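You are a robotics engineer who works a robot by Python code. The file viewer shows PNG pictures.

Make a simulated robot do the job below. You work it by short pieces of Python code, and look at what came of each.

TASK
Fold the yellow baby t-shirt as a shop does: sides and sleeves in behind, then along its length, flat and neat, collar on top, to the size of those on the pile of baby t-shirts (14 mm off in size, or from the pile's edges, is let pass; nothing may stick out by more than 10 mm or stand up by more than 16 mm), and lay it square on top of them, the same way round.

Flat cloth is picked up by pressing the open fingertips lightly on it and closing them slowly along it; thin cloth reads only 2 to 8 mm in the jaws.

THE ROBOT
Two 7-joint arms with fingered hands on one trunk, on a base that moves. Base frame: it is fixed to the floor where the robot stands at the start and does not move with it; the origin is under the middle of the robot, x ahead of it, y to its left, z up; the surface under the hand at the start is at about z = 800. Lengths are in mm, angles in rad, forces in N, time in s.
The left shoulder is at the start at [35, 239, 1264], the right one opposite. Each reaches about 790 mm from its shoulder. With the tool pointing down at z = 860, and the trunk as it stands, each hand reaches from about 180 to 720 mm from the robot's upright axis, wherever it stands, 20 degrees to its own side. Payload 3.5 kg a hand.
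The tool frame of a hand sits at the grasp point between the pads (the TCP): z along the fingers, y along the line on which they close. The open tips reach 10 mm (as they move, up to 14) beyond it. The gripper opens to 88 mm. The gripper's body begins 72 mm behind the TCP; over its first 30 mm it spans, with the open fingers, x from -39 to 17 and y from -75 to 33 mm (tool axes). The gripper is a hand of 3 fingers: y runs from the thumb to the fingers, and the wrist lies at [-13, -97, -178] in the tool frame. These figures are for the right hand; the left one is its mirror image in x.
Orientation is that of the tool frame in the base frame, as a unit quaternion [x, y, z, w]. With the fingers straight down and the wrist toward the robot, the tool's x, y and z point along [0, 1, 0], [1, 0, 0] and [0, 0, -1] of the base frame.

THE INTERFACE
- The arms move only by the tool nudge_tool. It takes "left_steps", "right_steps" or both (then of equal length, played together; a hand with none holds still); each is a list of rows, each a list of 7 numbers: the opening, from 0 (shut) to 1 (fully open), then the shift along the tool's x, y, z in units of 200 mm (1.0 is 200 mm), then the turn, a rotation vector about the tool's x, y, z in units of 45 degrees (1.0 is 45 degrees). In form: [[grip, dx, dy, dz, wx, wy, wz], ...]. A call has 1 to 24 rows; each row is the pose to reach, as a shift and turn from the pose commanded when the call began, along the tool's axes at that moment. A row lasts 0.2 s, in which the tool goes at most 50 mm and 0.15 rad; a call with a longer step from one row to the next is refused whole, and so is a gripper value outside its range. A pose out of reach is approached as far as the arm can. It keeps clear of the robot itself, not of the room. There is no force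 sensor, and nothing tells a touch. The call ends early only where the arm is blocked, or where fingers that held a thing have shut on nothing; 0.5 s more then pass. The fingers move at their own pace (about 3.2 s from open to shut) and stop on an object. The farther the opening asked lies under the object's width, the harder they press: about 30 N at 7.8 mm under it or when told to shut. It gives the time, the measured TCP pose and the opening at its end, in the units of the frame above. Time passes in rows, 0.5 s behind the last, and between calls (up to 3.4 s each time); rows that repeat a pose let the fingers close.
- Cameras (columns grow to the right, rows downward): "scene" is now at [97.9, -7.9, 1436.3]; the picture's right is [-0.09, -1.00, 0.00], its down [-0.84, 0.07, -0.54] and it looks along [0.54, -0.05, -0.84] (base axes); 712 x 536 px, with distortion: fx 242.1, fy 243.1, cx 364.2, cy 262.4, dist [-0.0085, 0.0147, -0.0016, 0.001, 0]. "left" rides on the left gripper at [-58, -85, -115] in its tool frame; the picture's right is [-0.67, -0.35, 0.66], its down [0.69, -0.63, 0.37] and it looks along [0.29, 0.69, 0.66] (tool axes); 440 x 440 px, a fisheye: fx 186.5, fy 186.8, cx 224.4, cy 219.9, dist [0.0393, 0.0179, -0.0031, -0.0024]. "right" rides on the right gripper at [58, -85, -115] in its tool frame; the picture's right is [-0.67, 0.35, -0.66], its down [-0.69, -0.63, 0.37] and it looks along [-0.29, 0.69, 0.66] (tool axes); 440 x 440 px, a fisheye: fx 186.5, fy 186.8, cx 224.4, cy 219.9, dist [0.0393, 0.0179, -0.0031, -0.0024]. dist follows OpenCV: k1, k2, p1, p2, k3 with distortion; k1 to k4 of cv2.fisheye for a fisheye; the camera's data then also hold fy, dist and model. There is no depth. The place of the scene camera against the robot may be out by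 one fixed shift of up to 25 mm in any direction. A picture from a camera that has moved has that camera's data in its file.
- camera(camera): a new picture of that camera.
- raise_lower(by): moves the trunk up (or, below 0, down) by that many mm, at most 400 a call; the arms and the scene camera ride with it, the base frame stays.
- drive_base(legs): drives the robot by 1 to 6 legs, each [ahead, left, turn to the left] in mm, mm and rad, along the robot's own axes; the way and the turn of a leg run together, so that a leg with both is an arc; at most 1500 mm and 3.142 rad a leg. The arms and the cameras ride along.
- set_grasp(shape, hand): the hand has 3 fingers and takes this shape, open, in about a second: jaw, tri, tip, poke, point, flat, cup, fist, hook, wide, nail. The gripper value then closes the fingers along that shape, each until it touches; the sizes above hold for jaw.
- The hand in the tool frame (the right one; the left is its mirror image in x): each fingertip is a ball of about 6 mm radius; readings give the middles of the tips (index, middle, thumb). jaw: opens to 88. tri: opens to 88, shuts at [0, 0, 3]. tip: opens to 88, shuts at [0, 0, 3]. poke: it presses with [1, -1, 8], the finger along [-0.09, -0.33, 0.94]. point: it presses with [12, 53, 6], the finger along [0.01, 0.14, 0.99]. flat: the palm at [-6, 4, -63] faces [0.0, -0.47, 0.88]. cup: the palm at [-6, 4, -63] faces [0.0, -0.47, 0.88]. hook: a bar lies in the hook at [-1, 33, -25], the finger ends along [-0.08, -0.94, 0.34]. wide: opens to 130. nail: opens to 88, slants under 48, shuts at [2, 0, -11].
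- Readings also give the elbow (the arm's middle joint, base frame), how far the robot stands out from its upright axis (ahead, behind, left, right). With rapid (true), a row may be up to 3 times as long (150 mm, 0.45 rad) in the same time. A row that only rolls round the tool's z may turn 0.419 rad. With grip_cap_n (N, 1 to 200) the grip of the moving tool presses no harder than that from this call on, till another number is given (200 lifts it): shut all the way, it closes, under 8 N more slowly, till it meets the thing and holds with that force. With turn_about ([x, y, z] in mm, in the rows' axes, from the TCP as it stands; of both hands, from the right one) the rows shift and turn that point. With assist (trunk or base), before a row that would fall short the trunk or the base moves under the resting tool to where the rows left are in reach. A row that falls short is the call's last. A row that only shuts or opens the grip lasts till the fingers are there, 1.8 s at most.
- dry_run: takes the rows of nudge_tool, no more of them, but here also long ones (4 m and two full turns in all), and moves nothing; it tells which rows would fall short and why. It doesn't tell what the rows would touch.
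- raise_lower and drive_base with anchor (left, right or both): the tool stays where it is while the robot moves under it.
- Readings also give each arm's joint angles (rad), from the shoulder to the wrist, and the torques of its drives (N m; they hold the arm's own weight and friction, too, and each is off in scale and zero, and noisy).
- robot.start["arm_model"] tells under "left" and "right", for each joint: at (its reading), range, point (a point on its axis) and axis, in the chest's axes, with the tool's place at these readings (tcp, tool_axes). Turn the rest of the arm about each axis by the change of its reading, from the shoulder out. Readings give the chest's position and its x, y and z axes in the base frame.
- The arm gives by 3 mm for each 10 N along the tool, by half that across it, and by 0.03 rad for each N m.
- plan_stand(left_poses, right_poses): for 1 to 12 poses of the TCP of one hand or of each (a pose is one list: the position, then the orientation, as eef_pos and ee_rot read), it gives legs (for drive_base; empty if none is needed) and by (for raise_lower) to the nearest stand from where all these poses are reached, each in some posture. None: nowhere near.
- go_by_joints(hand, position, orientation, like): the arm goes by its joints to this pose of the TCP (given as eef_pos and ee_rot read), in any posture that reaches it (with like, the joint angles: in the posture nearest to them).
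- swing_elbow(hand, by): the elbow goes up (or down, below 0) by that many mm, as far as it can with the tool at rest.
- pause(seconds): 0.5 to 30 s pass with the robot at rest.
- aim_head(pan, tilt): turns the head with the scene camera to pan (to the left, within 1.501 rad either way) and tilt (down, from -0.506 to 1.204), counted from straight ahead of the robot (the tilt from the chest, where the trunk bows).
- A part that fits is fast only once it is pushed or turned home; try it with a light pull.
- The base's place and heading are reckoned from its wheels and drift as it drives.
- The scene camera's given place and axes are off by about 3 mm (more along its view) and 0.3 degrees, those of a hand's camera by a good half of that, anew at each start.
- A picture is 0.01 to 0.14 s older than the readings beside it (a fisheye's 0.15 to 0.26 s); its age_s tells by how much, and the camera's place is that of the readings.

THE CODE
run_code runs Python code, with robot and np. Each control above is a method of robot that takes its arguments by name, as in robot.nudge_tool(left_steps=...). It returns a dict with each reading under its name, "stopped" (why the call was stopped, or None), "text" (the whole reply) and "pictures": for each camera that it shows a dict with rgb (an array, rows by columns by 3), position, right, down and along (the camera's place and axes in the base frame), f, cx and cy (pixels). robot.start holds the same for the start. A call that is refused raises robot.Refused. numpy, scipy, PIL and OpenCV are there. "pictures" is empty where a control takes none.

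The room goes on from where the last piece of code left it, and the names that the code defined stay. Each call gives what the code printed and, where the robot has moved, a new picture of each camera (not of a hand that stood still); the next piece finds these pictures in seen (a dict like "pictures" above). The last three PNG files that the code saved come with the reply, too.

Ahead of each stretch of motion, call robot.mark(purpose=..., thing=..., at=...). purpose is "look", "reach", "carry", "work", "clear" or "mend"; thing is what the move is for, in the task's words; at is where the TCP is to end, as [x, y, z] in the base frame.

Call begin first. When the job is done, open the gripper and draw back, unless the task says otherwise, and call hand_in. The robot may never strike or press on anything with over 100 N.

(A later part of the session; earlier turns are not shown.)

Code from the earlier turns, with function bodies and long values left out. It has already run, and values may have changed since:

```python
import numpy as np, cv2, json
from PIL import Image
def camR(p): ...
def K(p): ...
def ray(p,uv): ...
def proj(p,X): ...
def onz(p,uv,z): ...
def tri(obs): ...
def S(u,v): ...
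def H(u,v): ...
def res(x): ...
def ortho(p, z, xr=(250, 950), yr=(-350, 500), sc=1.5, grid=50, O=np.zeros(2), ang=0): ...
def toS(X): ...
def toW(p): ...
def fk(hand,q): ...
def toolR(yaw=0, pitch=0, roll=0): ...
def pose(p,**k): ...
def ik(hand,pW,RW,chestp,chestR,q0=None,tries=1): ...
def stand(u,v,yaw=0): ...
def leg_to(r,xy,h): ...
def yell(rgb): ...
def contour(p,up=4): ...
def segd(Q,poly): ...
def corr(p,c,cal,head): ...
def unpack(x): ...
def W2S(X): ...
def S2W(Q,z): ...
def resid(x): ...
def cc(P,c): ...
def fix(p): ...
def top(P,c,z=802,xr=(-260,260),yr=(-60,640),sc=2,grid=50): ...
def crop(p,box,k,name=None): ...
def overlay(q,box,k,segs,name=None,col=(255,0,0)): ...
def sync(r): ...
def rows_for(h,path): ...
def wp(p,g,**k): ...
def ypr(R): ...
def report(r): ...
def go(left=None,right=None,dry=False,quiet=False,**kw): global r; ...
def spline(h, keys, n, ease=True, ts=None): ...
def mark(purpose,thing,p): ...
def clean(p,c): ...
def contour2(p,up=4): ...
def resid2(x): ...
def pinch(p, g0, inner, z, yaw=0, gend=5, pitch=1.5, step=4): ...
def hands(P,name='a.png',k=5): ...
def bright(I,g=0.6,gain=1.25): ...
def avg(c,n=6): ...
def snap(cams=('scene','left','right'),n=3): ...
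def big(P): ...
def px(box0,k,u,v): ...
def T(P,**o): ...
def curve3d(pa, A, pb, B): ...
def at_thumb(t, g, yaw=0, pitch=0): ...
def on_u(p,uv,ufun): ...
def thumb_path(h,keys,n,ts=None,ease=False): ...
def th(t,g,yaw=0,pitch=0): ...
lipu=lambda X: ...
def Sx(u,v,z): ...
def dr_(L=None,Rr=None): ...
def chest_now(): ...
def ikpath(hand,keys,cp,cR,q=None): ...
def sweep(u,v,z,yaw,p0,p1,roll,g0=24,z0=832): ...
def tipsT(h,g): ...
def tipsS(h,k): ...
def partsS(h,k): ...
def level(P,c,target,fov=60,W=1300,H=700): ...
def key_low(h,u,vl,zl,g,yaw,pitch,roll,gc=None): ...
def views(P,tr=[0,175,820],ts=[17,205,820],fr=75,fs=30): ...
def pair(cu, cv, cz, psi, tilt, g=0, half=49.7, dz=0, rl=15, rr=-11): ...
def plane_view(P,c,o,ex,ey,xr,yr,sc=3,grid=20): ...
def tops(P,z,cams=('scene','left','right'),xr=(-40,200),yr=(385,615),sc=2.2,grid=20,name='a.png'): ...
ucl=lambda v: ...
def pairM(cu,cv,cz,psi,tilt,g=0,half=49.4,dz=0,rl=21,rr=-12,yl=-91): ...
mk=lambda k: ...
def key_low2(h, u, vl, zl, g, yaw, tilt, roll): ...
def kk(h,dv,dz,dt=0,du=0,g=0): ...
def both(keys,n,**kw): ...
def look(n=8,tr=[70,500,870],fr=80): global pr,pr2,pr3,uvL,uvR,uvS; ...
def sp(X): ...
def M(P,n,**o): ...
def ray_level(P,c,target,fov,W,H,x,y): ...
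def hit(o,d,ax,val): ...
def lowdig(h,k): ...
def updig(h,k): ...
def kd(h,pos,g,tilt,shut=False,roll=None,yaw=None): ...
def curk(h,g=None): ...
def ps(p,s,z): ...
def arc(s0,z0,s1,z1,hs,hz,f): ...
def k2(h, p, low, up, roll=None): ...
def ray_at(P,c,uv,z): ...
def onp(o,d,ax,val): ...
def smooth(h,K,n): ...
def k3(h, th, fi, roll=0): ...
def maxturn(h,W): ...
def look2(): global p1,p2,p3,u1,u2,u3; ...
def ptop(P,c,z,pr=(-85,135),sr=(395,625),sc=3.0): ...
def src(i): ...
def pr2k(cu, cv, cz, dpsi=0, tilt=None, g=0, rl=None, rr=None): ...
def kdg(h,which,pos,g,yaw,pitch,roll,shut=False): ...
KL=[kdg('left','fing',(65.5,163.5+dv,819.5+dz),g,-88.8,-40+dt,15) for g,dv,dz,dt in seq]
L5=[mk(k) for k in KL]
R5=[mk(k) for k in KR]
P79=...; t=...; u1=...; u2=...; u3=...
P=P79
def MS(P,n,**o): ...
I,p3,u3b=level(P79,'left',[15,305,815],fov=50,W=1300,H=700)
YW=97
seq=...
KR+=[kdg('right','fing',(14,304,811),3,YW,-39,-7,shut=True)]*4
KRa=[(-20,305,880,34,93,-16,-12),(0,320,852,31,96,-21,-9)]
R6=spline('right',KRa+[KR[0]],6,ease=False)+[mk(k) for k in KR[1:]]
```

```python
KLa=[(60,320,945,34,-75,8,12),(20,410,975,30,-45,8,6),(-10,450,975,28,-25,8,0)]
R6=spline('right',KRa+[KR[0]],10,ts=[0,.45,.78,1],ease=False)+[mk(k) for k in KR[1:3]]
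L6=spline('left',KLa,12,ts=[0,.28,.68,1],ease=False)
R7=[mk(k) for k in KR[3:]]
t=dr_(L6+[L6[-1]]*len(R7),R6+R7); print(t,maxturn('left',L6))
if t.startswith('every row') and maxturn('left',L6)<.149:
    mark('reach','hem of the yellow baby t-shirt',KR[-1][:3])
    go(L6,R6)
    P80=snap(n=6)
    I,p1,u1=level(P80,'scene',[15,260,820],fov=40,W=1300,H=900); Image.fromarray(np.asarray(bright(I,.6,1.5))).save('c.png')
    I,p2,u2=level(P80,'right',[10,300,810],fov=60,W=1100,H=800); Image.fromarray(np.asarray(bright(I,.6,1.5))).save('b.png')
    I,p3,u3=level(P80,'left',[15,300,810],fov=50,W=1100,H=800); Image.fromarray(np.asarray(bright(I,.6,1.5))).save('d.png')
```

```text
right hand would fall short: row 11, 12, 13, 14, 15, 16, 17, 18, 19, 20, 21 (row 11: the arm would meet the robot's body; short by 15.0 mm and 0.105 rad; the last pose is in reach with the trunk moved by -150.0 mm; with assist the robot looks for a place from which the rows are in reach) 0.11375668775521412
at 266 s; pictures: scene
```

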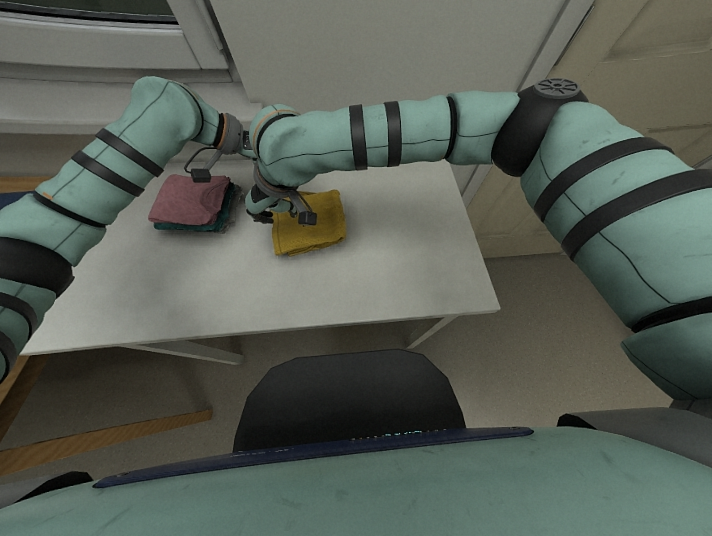

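```python
def hemgrip(YW,ro,tm,u0=14):
    seq=[(334,830,30,.6),(332,815,30,.7),(328,807.5,29,.8),(322,806.8,28,.9),(315,806.6,26,.97),(308,806.8,22,1),(305,807.5,17,1),(304,809,12.5,1)]
    def K(v,z,g,t,shut=False):
        k=list(kdg('right','fing',(u0+(v-305)*-0.12,v,z),g,YW,-t,ro,shut=False)); k[2]+=z-tipsS('right',k)[:2,2].min()
        if shut: k[3]=0
        return tuple(k)
    return [K(v,z,g,t*tm) for v,z,g,t in seq]+[K(304,810,3,tm,True)]*4
for YW,ro,tm in ((97,-7,28),(97,-15,32),(90,-15,34),(90,-22,38),(97,-22,36),(90,-10,30),(97,-12,26)):
    KR=hemgrip(YW,ro,tm)
    R6=spline('right',[(-20,300,880,34,90,-14,-16),(0,315,852,31,YW,-17,ro)]+[KR[0]],10,ts=[0,.45,.78,1],ease=False)+[mk(k) for k in KR[1:]]
    print(YW,ro,tm,dr_(L6+[L6[-1]]*(len(R6)-12),R6)[:150])
```

```text
97 -7 28 right hand would fall short: row 14, 18, 19, 20, 21 (row 14: the arm would meet the robot's body; short by 6.0 mm and 0.035 rad; the last pose is in r
97 -15 32 every row is in reach
90 -15 34 right hand would fall short: row 14, 18, 19, 20, 21 (row 14: the arm would meet the robot's body; short by 4.0 mm and 0.017 rad; the last pose is in r
90 -22 38 right hand would fall short: row 18, 19, 20, 21 (row 18: the arm would meet the robot's body; short by 4.0 mm and 0.0 rad; the last pose is in reach w
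97 -22 36 every row is in reach
90 -10 30 right hand would fall short: row 18, 19, 20, 21 (row 18: the arm would meet the robot's body; short by 4.0 mm and 0.0 rad; the last pose is in reach w
97 -12 26 every row is in reach
at 266 s; pictures: scene
```

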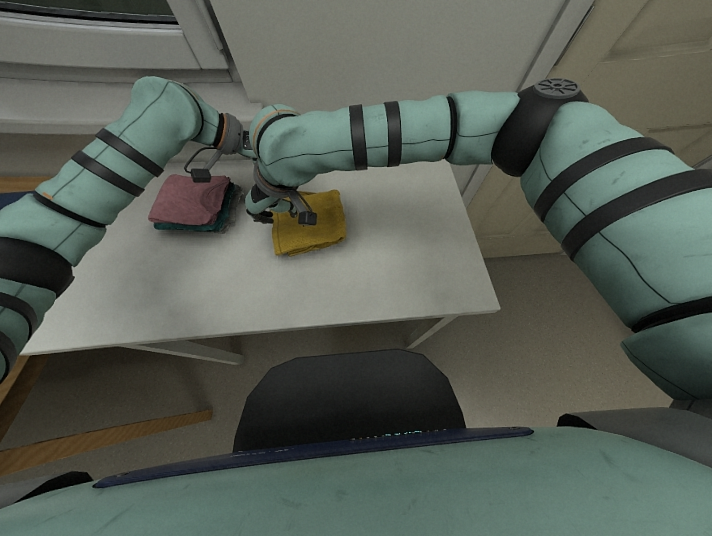

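```python
KR=hemgrip(97,-15,32)
R6=spline('right',[(-20,300,880,34,90,-14,-16),(0,315,852,31,97,-17,-15)]+[KR[0]],10,ts=[0,.45,.78,1],ease=False)+[mk(k) for k in KR[1:4]]
L7=L6+[L6[-1]]
t=dr_(L7,R6); print(t)
if t.startswith('every row'):
    mark('reach','hem of the yellow baby t-shirt',KR[-1][:3])
    go(L7,R6)
    P80=snap(n=6)
    I,p1,u1=level(P80,'scene',[15,260,820],fov=40,W=1300,H=900); Image.fromarray(np.asarray(bright(I,.6,1.5))).save('c.png')
    I,p2,u2=level(P80,'right',[10,300,810],fov=60,W=1100,H=800); Image.fromarray(np.asarray(bright(I,.6,1.5))).save('b.png')
    I,p3,u3=level(P80,'left',[15,300,810],fov=50,W=1100,H=800); Image.fromarray(np.asarray(bright(I,.6,1.5))).save('d.png')
```

```text
every row is in reach
["left joints allow a turn about the tool's z of: [1.92, -1.396]", "right joints allow a turn about the tool's z of: [1.222, 0.0]"]
t 269.3 stopped None chest z 1149.1
left S [-10.  448.4 974.8] cmd [-10. 450. 975.] ypr [-25.3   8.2   0.1] open 27.7 q [0.52, 1.48, -0.34, 2.12, 1.52, -1.02, 0.66]
    tips [[6.3, 435.4, 975.0], [12.2, 447.8, 973.5], [-28.1, 457.2, 969.2]] tool [[-4.8, 20.1, 2.7], [9.0, 19.9, 4.2], [0.3, -20.7, 2.7]] tq [7.08, 9.8, 7.47, 1.15, 0.12, 0.37, -0.06]
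right S [ 12.1 304.6 820.6] cmd [ 11. 306. 821.] ypr [ 96.9 -28.9 -15. ] open 28.4 q [1.61, -0.12, -1.45, 0.7, 1.76, -1.28, -0.31]
    tips [[5.7, 319.8, 807.4], [19.8, 323.0, 810.9], [14.1, 285.3, 828.3]] tool [[5.4, 20.2, 2.6], [-9.5, 19.8, 2.7], [1.0, -20.7, 2.5]] tq [14.91, 2.69, 2.69, -0.03, -0.13, 0.0, 0.07]
at 269 s; pictures: scene, right, left, c.png, b.png, d.png
```

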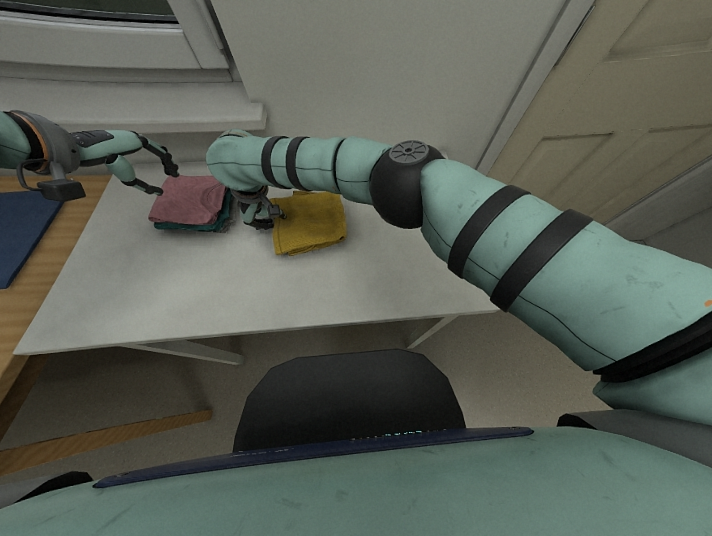

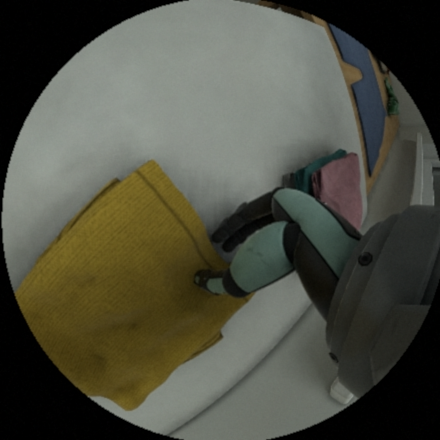

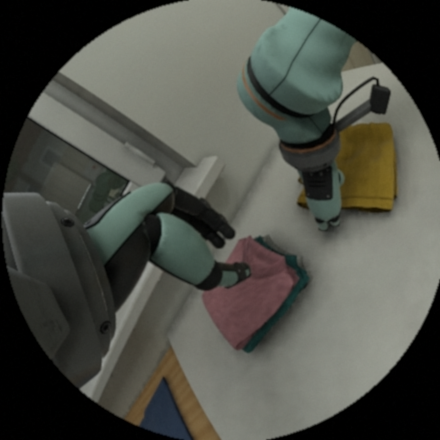

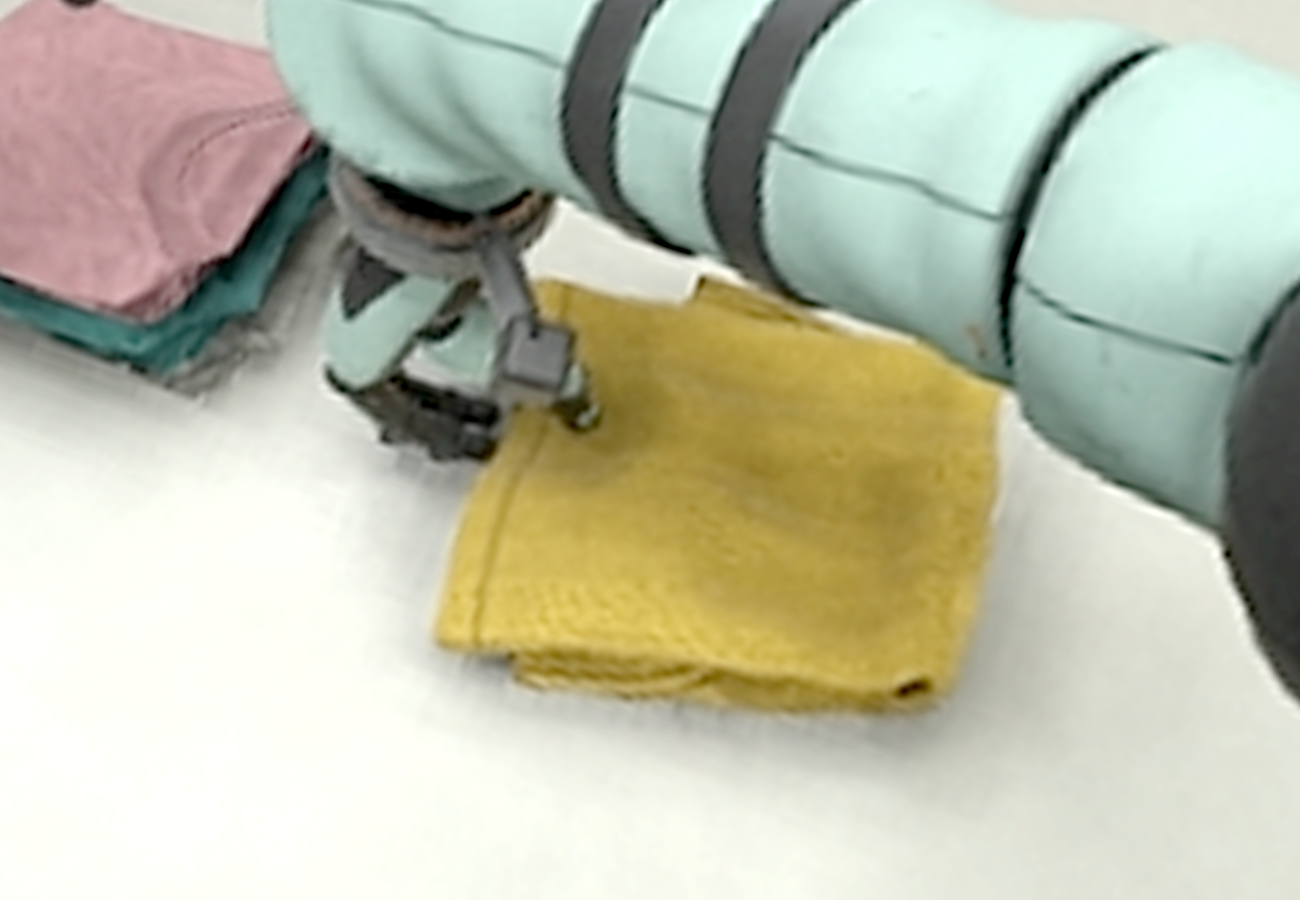

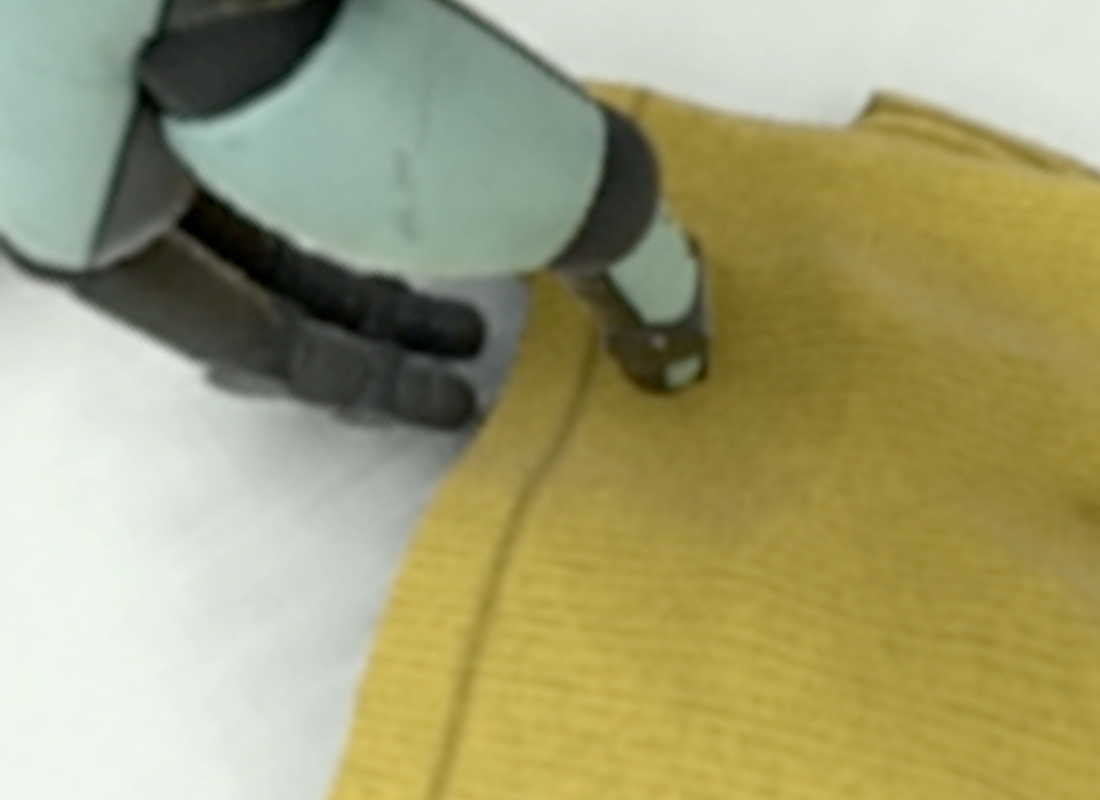

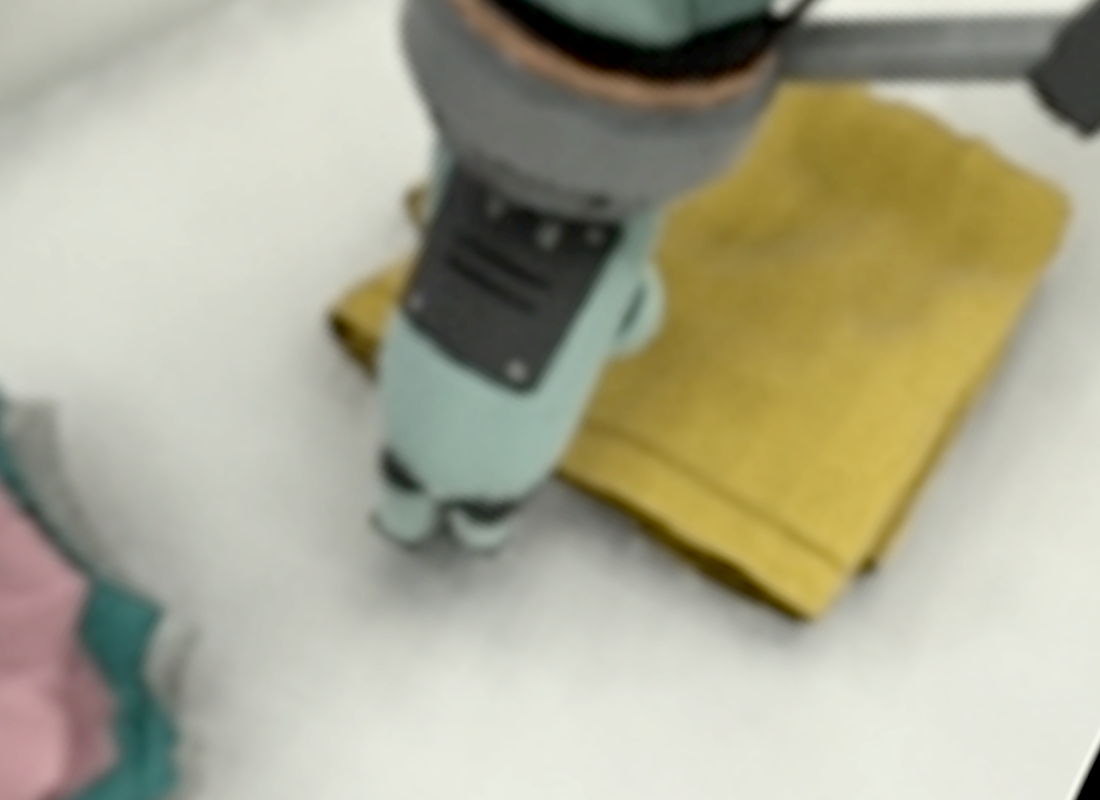

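```python
def K(v,z,g,t,shut=False,u0=14):
    k=list(kdg('right','fing',(u0+(v-305)*-0.12,v,z),g,97,-t,-15,shut=False)); k[2]+=z-tipsS('right',k)[:2,2].min()
    if shut: k[3]=0
    return tuple(k)
KR=[K(316,806.2,26,31),K(310,806,22,32),K(305,806,17,32),K(302,806.3,12.5,32)]+[K(300.5,807.5,3,32,True)]*4
R6=[mk(k) for k in KR]
t=dr_(None,R6); print(t); print(np.round(KR[-1],1))
if t.startswith('every row'):
    go(None,R6,grip_cap_n=14)
    k=KR[-1]
    R7=spline('right',[(k[0],k[1]-6,k[2]+28,0,96,-28,-15),(k[0],k[1]-22,k[2]+62,0,95,-22,-15)],6)
    mark('work','yellow baby t-shirt (open the lengthwise fold)',[12,10,830])
    go(None,R7)
    P81=snap(n=6)
    I,p1,u1=level(P81,'scene',[15,260,830],fov=40,W=1300,H=900); Image.fromarray(np.asarray(bright(I,.6,1.5))).save('c.png')
    I,p2,u2=level(P81,'right',[10,280,840],fov=80,W=1100,H=800); Image.fromarray(np.asarray(bright(I,.6,1.5))).save('b.png')
    I,p3,u3=level(P81,'left',[15,280,825],fov=50,W=1100,H=800); Image.fromarray(np.asarray(bright(I,.6,1.5))).save('d.png')
```

```text
every row is in reach
[ 12.2 295.7 815.9   0.   97.  -32.  -15. ]
["right joints allow a turn about the tool's z of: [1.222, 0.0]"]
t 272.1 stopped None chest z 1149.1
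left S [-10.  448.6 974.7] cmd [-10. 450. 975.] ypr [-24.8   8.2   0. ] open 29.0 q [0.52, 1.48, -0.34, 2.12, 1.52, -1.02, 0.67]
    tips [[6.4, 435.7, 974.9], [12.0, 448.7, 974.4], [-28.2, 457.3, 969.1]] tool [[-4.8, 20.1, 2.7], [9.3, 19.7, 3.1], [0.3, -20.7, 2.7]] tq [6.95, 9.56, 7.41, 1.09, 0.02, 0.36, -0.05]
right S [ 12.4 293.6 815.6] cmd [ 12.2 295.7 815.9] ypr [ 96.9 -31.8 -15.2] open 5.3 q [1.6, -0.12, -1.47, 0.7, 1.75, -1.31, -0.29]
    tips [[9.0, 298.2, 807.8], [21.0, 300.5, 811.8], [11.6, 290.0, 816.7]] tool [[3.8, 8.3, 3.1], [-9.0, 7.0, 2.6], [1.5, -3.5, 0.5]] tq [14.44, 2.92, 2.99, -0.38, -0.08, 0.01, -0.06]
["right joints allow a turn about the tool's z of: [1.92, -0.524]"]
t 274.4 stopped None chest z 1148.3
left S [-10.  448.6 974.7] cmd [-10. 450. 975.] ypr [-24.9   8.2   0. ] open 29.0 q [0.52, 1.48, -0.33, 2.12, 1.52, -1.02, 0.67]
    tips [[6.3, 435.7, 974.9], [12.0, 448.6, 974.4], [-28.1, 457.3, 969.1]] tool [[-4.8, 20.1, 2.7], [9.3, 19.7, 3.1], [0.3, -20.7, 2.7]] tq [7.13, 9.31, 7.66, 1.27, 0.0, 0.34, -0.04]
right S [ 12.8 271.5 877.5] cmd [ 12.2 273.7 877.9] ypr [ 95.  -22.1 -15.1] open 4.0 q [1.65, 0.18, -1.42, 1.14, 1.78, -1.26, -0.13]
    tips [[8.3, 276.7, 869.6], [21.3, 277.0, 876.6], [13.1, 268.2, 878.5]] tool [[5.2, 8.1, 4.0], [-8.9, 4.7, 1.4], [0.1, -3.4, 0.3]] tq [15.32, 3.39, 4.43, -0.22, -0.06, 0.1, -0.01]
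at 274 s; pictures: scene, right, c.png, b.png, d.png
```

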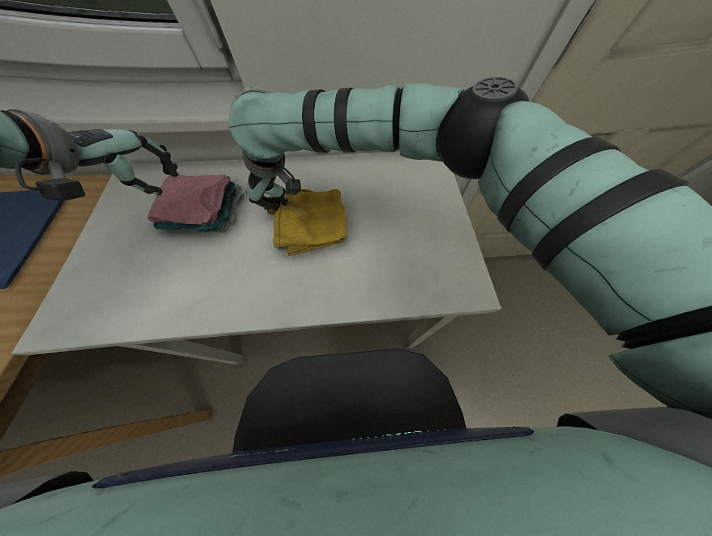

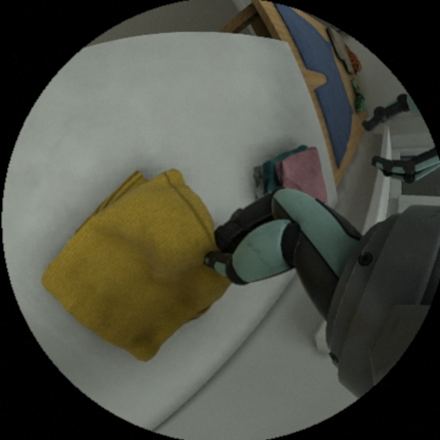

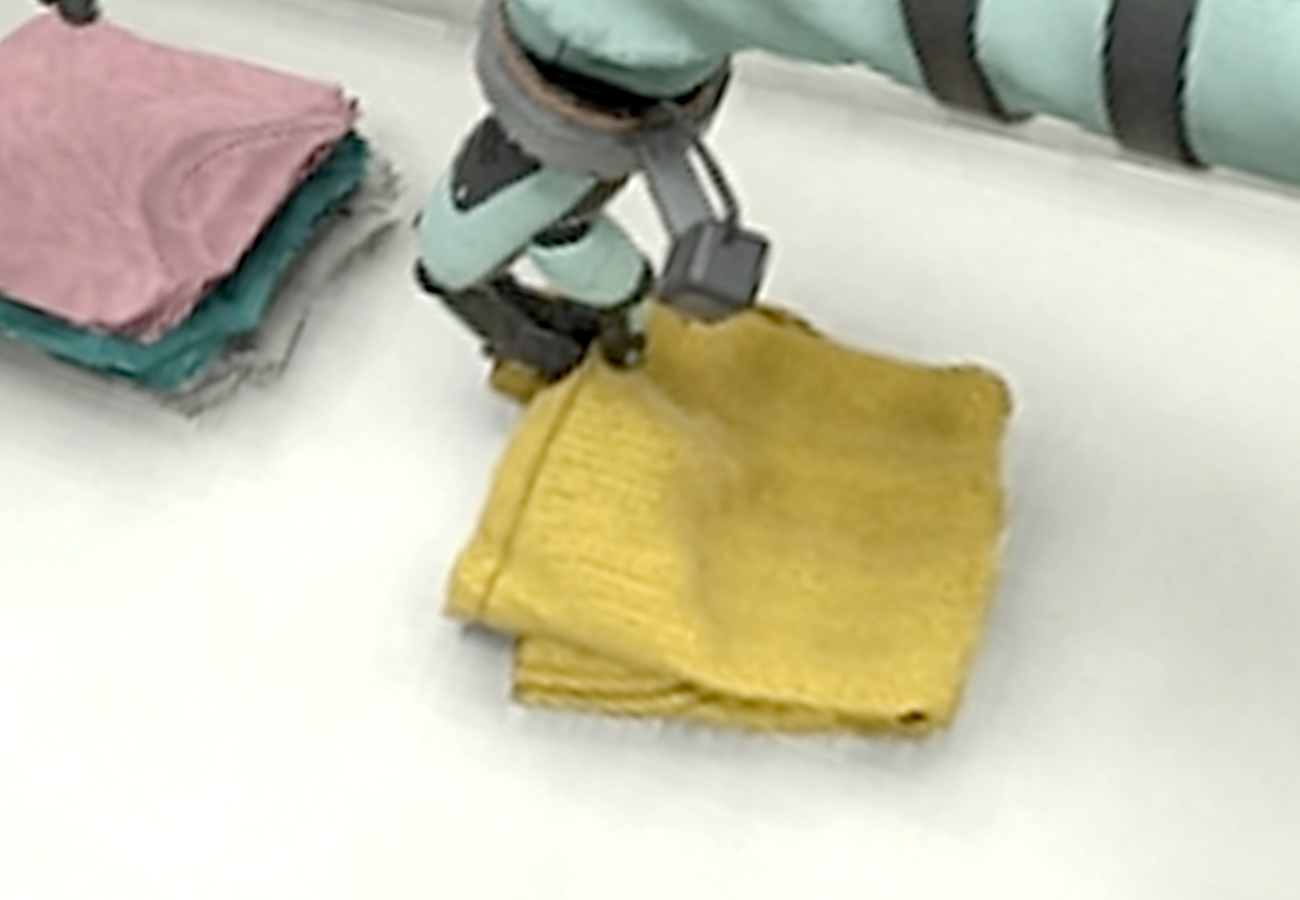

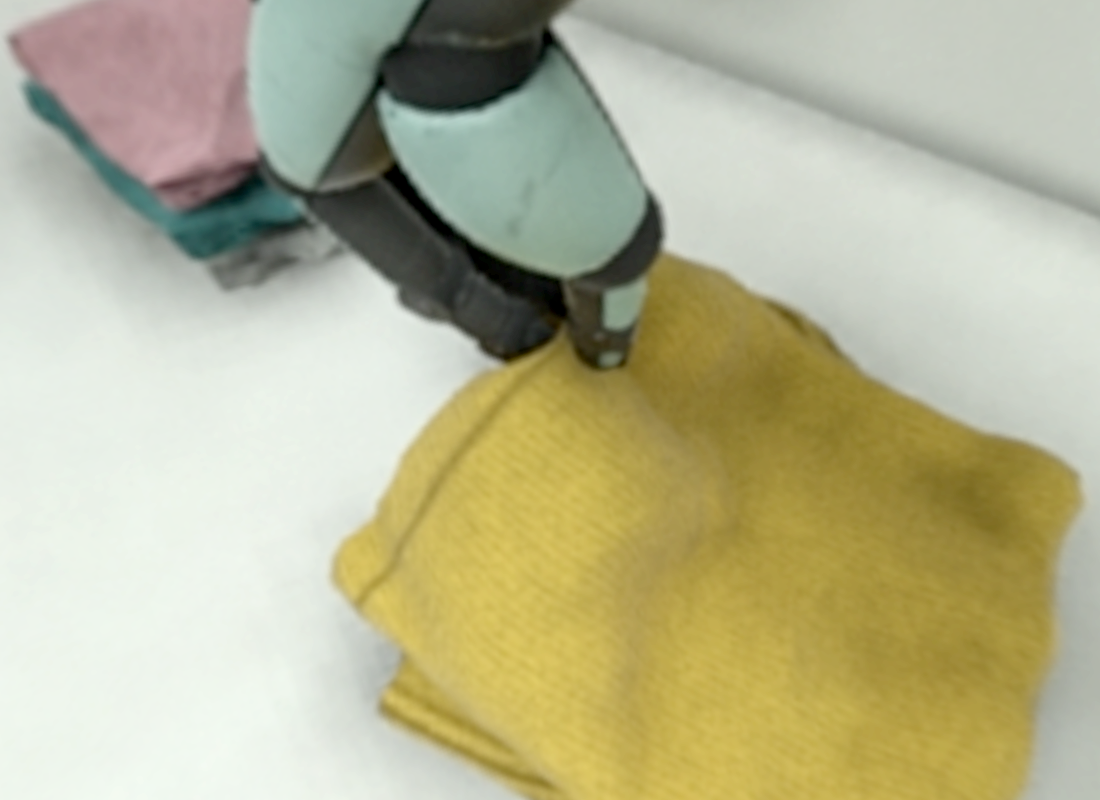

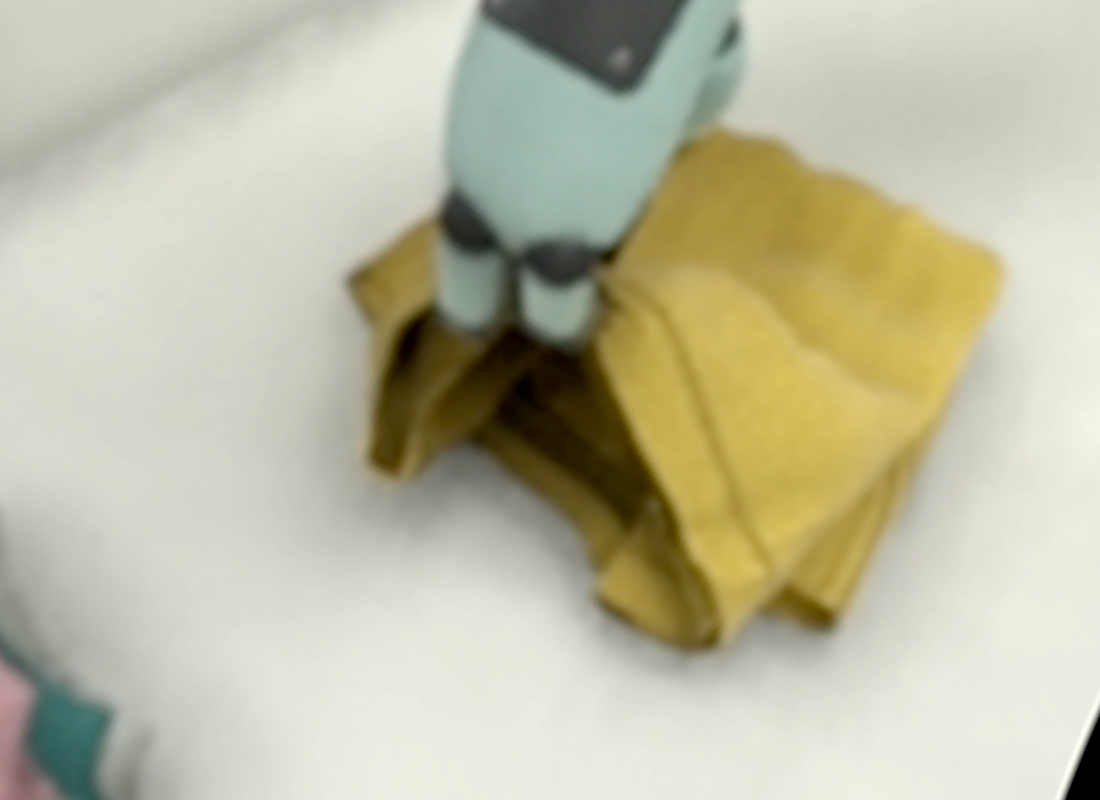

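```python
keys=[(13,222,922,0,94,-12,-14),(14,148,948,0,93,2,-12),(16,72,926,0,92,17,-10),(17,14,876,0,92,29,-9),(18,-16,826,0,92,36,-8)]
R7=spline('right',keys,20)
t=dr_(None,R7); print(t,partsS('right',keys[-1]))
if t.startswith('every row'):
    mark('work','yellow baby t-shirt (open the lengthwise fold)',[18,-16,826])
    go(None,R7)
    P82=snap(n=6)
    I=np.asarray(bright(top(P82,'scene',z=810,xr=(-140,170),yr=(-80,360),sc=3.2,grid=20),.7,1.3)); Image.fromarray(I).save('a.png')
    I,p3,u3=level(P82,'left',[15,200,810],fov=50,W=1100,H=900); Image.fromarray(np.asarray(bright(I,.6,1.5))).save('d.png')
```

```text
every row is in reach {'cam': array([ -51., -149.,  862.]), 'c1': array([  -5., -118.,  838.]), 'c2': array([  50., -121.,  844.]), 'c3': array([ -8., -31., 901.]), 'wrist': array([  12., -199.,  913.])}
["right joints allow a turn about the tool's z of: [1.047, -2.967]"]
t 279.0 stopped None chest z 1149.1
left S [-10.2 448.  975. ] cmd [-10. 450. 975.] ypr [-24.9   8.1   0.1] open 29.0 q [0.52, 1.48, -0.34, 2.12, 1.52, -1.02, 0.66]
    tips [[6.2, 435.1, 975.2], [11.9, 448.0, 974.7], [-28.3, 456.7, 969.4]] tool [[-4.8, 20.1, 2.7], [9.3, 19.7, 3.1], [0.3, -20.7, 2.7]] tq [7.16, 9.09, 7.31, 1.06, -0.01, 0.36, -0.02]
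right S [ 17.6 -18.4 825.4] cmd [ 18. -16. 826.] ypr [91.7 35.9 -7.9] open 3.0 q [0.67, 0.74, -0.52, 1.23, 2.59, -1.39, -1.29]
    tips [[11.9, -9.2, 825.5], [26.5, -14.2, 828.0], [17.6, -21.0, 823.2]] tool [[6.1, 7.6, 4.6], [-8.9, 4.7, 1.4], [0.1, -3.4, 0.3]] tq [11.64, 7.08, 3.45, 2.6, 0.33, 0.19, 0.06]
at 279 s; pictures: scene, right, a.png, d.png
```

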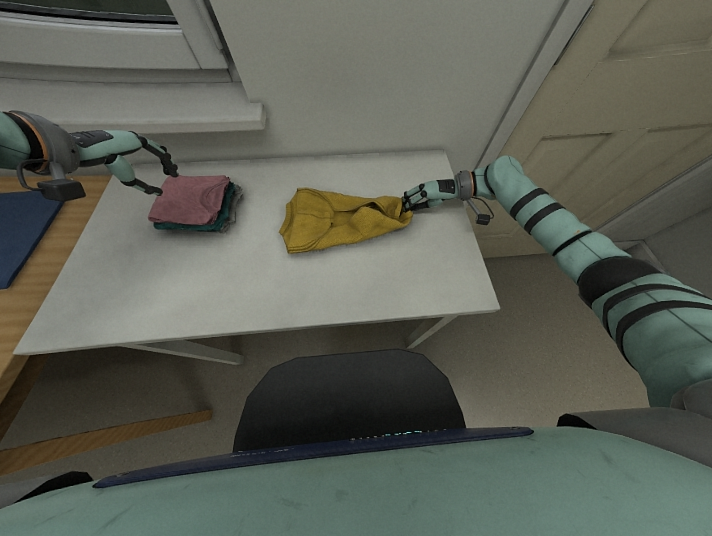

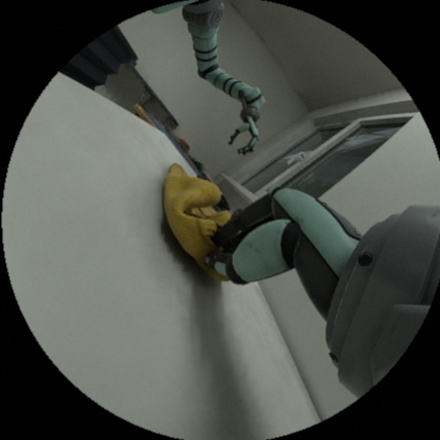

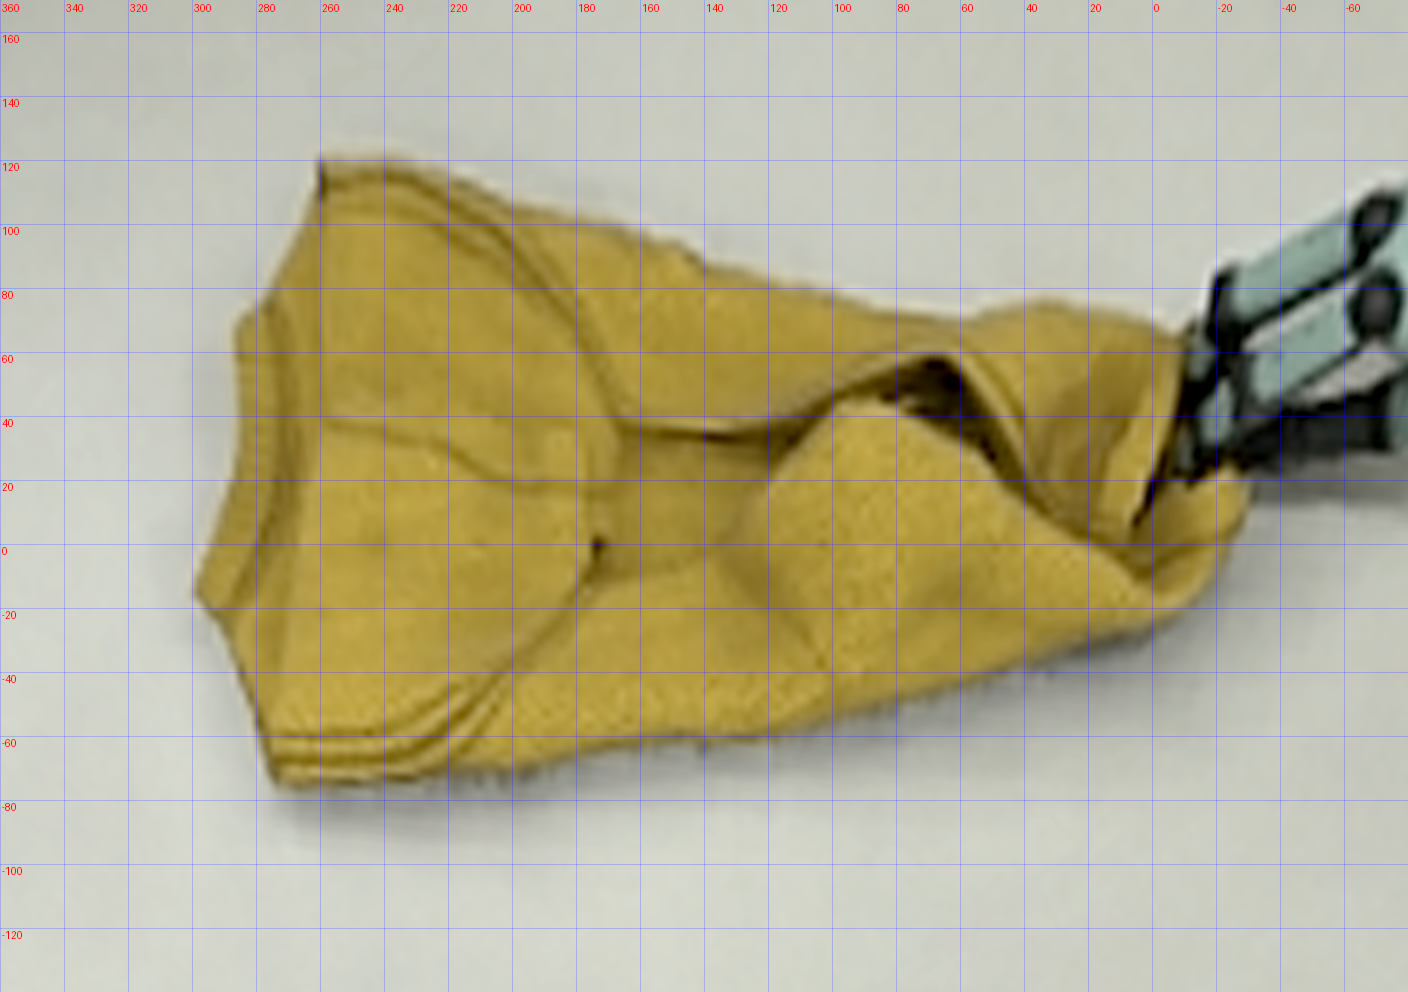

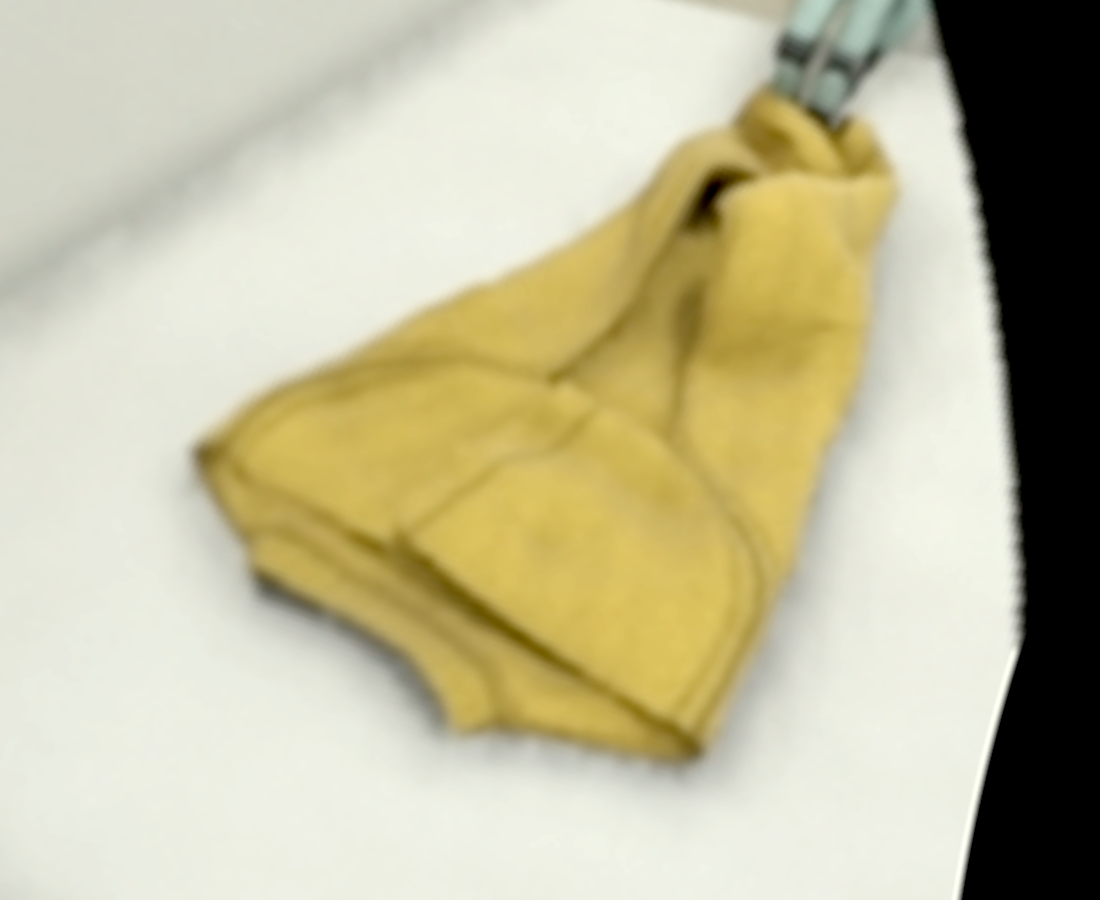

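```python
P=P82
I,p1,u1=level(P,'scene',[15,45,820],fov=22,W=1300,H=900); Image.fromarray(np.asarray(bright(I,.6,1.6))).save('a.png')
I,p2,u2=level(P,'right',[10,30,825],fov=55,W=1300,H=800); Image.fromarray(np.asarray(bright(I,.55,1.7))).save('b.png')
I,p3,u3=level(P,'left',[15,50,820],fov=20,W=1100,H=900); Image.fromarray(np.asarray(bright(I,.6,1.6))).save('d.png')
```

```text
at 279 s; pictures: a.png, b.png, d.png
```

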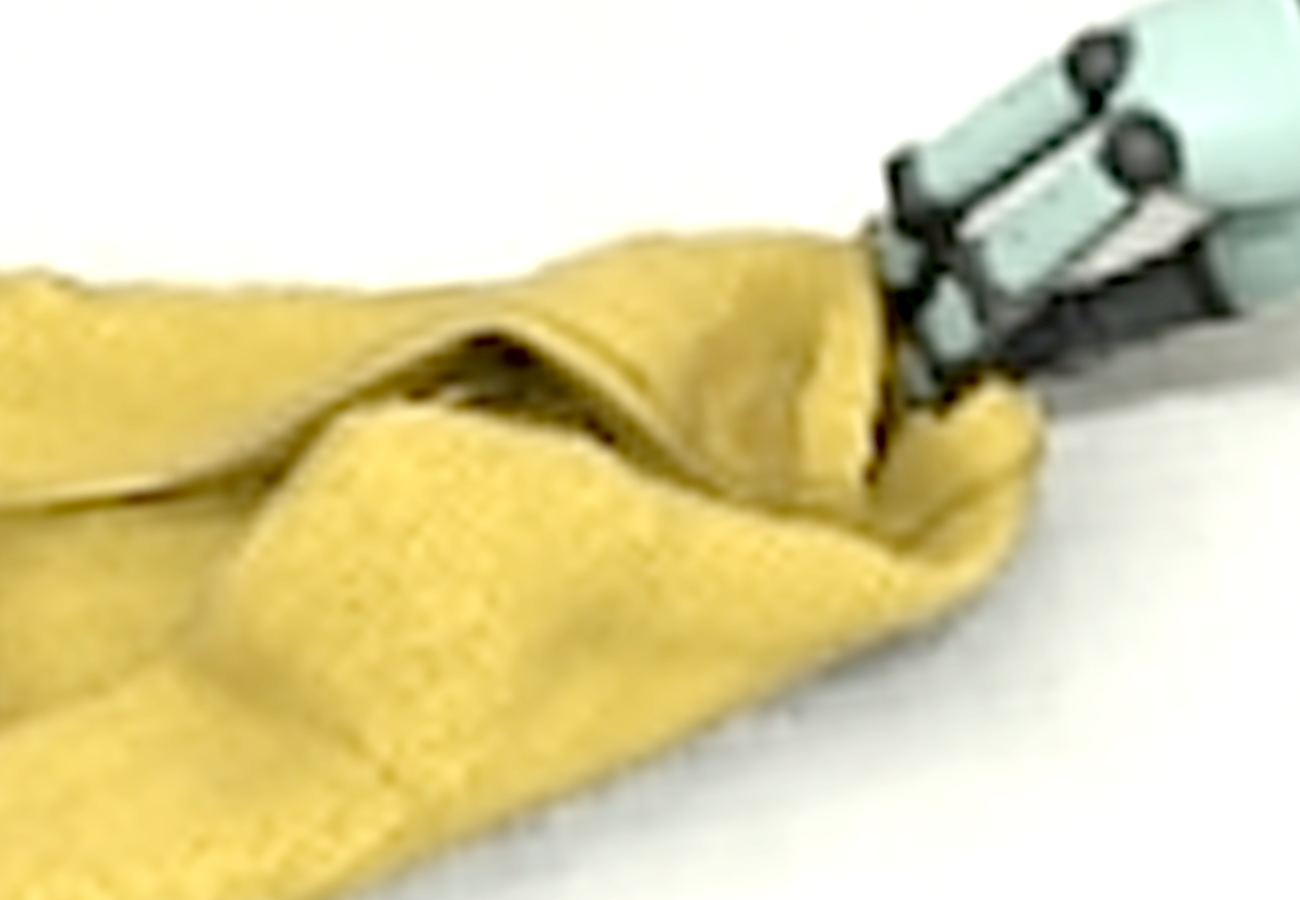

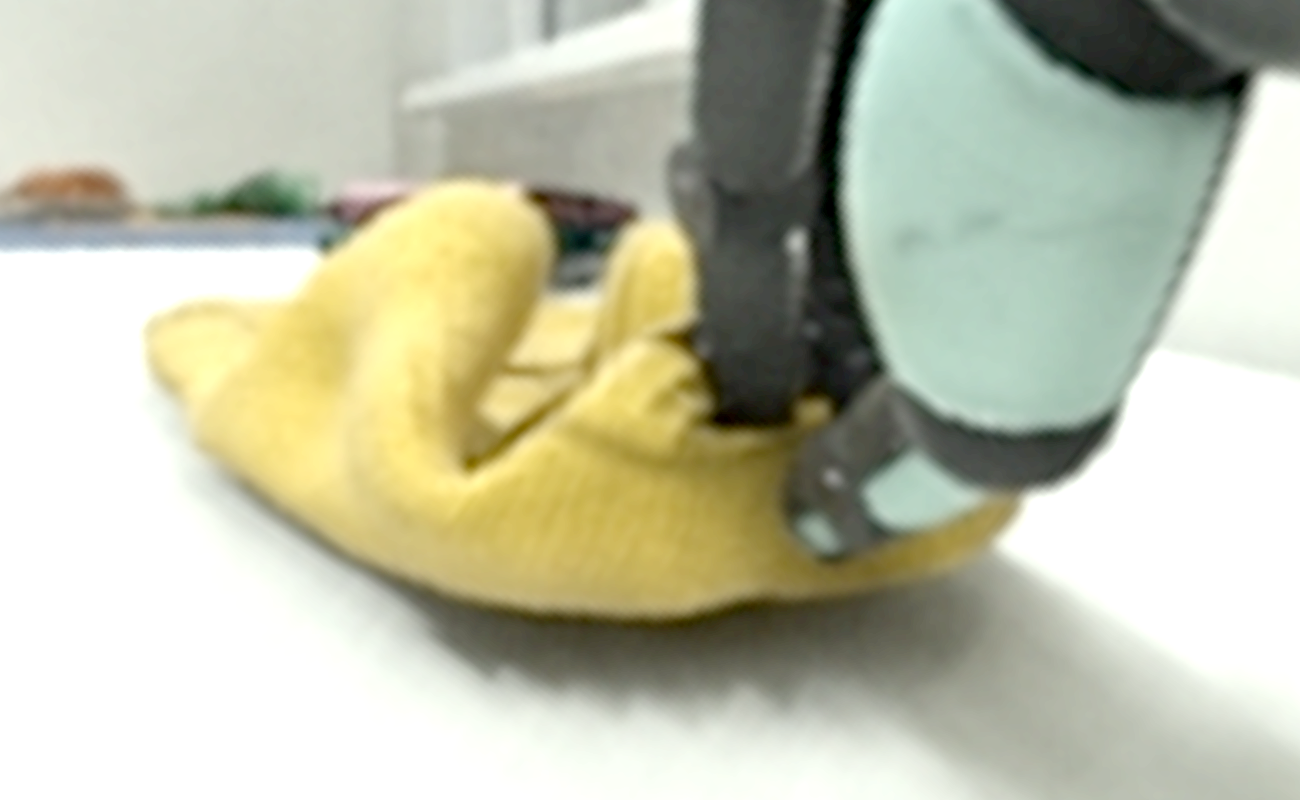

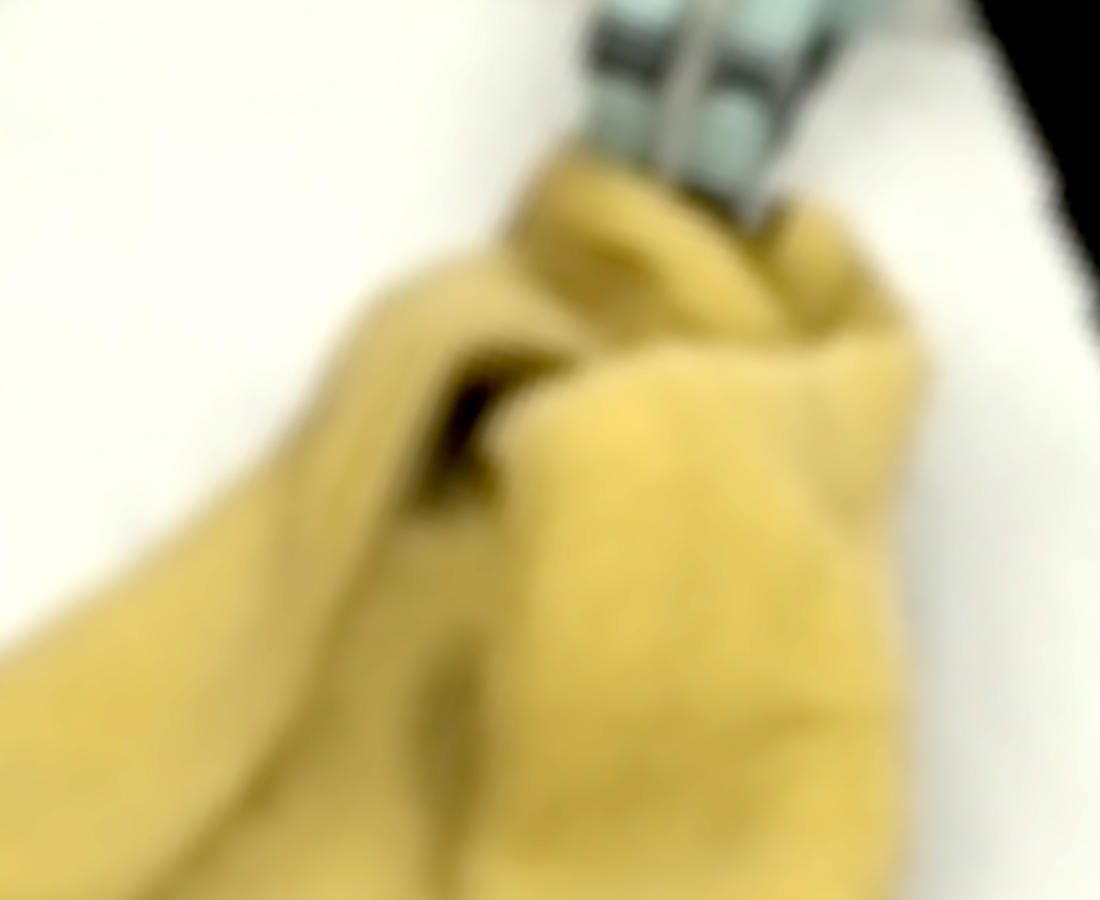

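```python
keys=[(18,-17,858,0,92,42,-8),(18,-4,898,0,92,46,-8)]
R7=spline('right',keys,6)
t=dr_(None,R7); print(t)
def lookT(z=812,rt=[10,50,840],lt=[15,90,830],lf=30):
    global u1,u2,u3,p1,p2,p3
    P=snap(n=6)
    I=np.asarray(bright(top(P,'scene',z=z,xr=(-140,170),yr=(-80,340),sc=3.2,grid=20),.7,1.3)); Image.fromarray(I).save('a.png')
    I,p2,u2=level(P,'right',rt,fov=75,W=1200,H=800); Image.fromarray(np.asarray(bright(I,.55,1.7))).save('b.png')
    I,p3,u3=level(P,'left',lt,fov=lf,W=1100,H=800); Image.fromarray(np.asarray(bright(I,.6,1.6))).save('d.png')
    return P
if t.startswith('every row'):
    mark('mend','hem of the yellow baby t-shirt (let its curled side fall open)',keys[-1][:3])
    go(None,R7)
    P83=lookT()
```

```text
every row is in reach
["right joints allow a turn about the tool's z of: [1.047, -3.142]"]
t 280.6 stopped None chest z 1149.5
left S [-10.2 448.  974.9] cmd [-10. 450. 975.] ypr [-24.9   8.1   0.1] open 29.0 q [0.52, 1.48, -0.34, 2.12, 1.52, -1.02, 0.66]
    tips [[6.2, 435.1, 975.1], [11.9, 448.0, 974.6], [-28.3, 456.7, 969.3]] tool [[-4.8, 20.1, 2.7], [9.3, 19.7, 3.1], [0.3, -20.7, 2.7]] tq [7.21, 9.58, 7.22, 1.04, 0.03, 0.34, -0.05]
right S [ 18.1  -6.7 898. ] cmd [ 18.  -4. 898.] ypr [92.1 45.9 -8.2] open 3.0 q [0.63, 0.66, -0.27, 1.32, 2.6, -1.52, -1.09]
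    tips [[12.4, 2.3, 899.7], [27.0, -3.0, 901.3], [18.1, -8.8, 895.3]] tool [[6.1, 7.6, 4.6], [-8.9, 4.7, 1.4], [0.1, -3.4, 0.3]] tq [11.78, 5.91, 3.07, 2.76, 0.53, 0.18, -0.02]
at 281 s; pictures: scene, right, a.png, b.png, d.png
```

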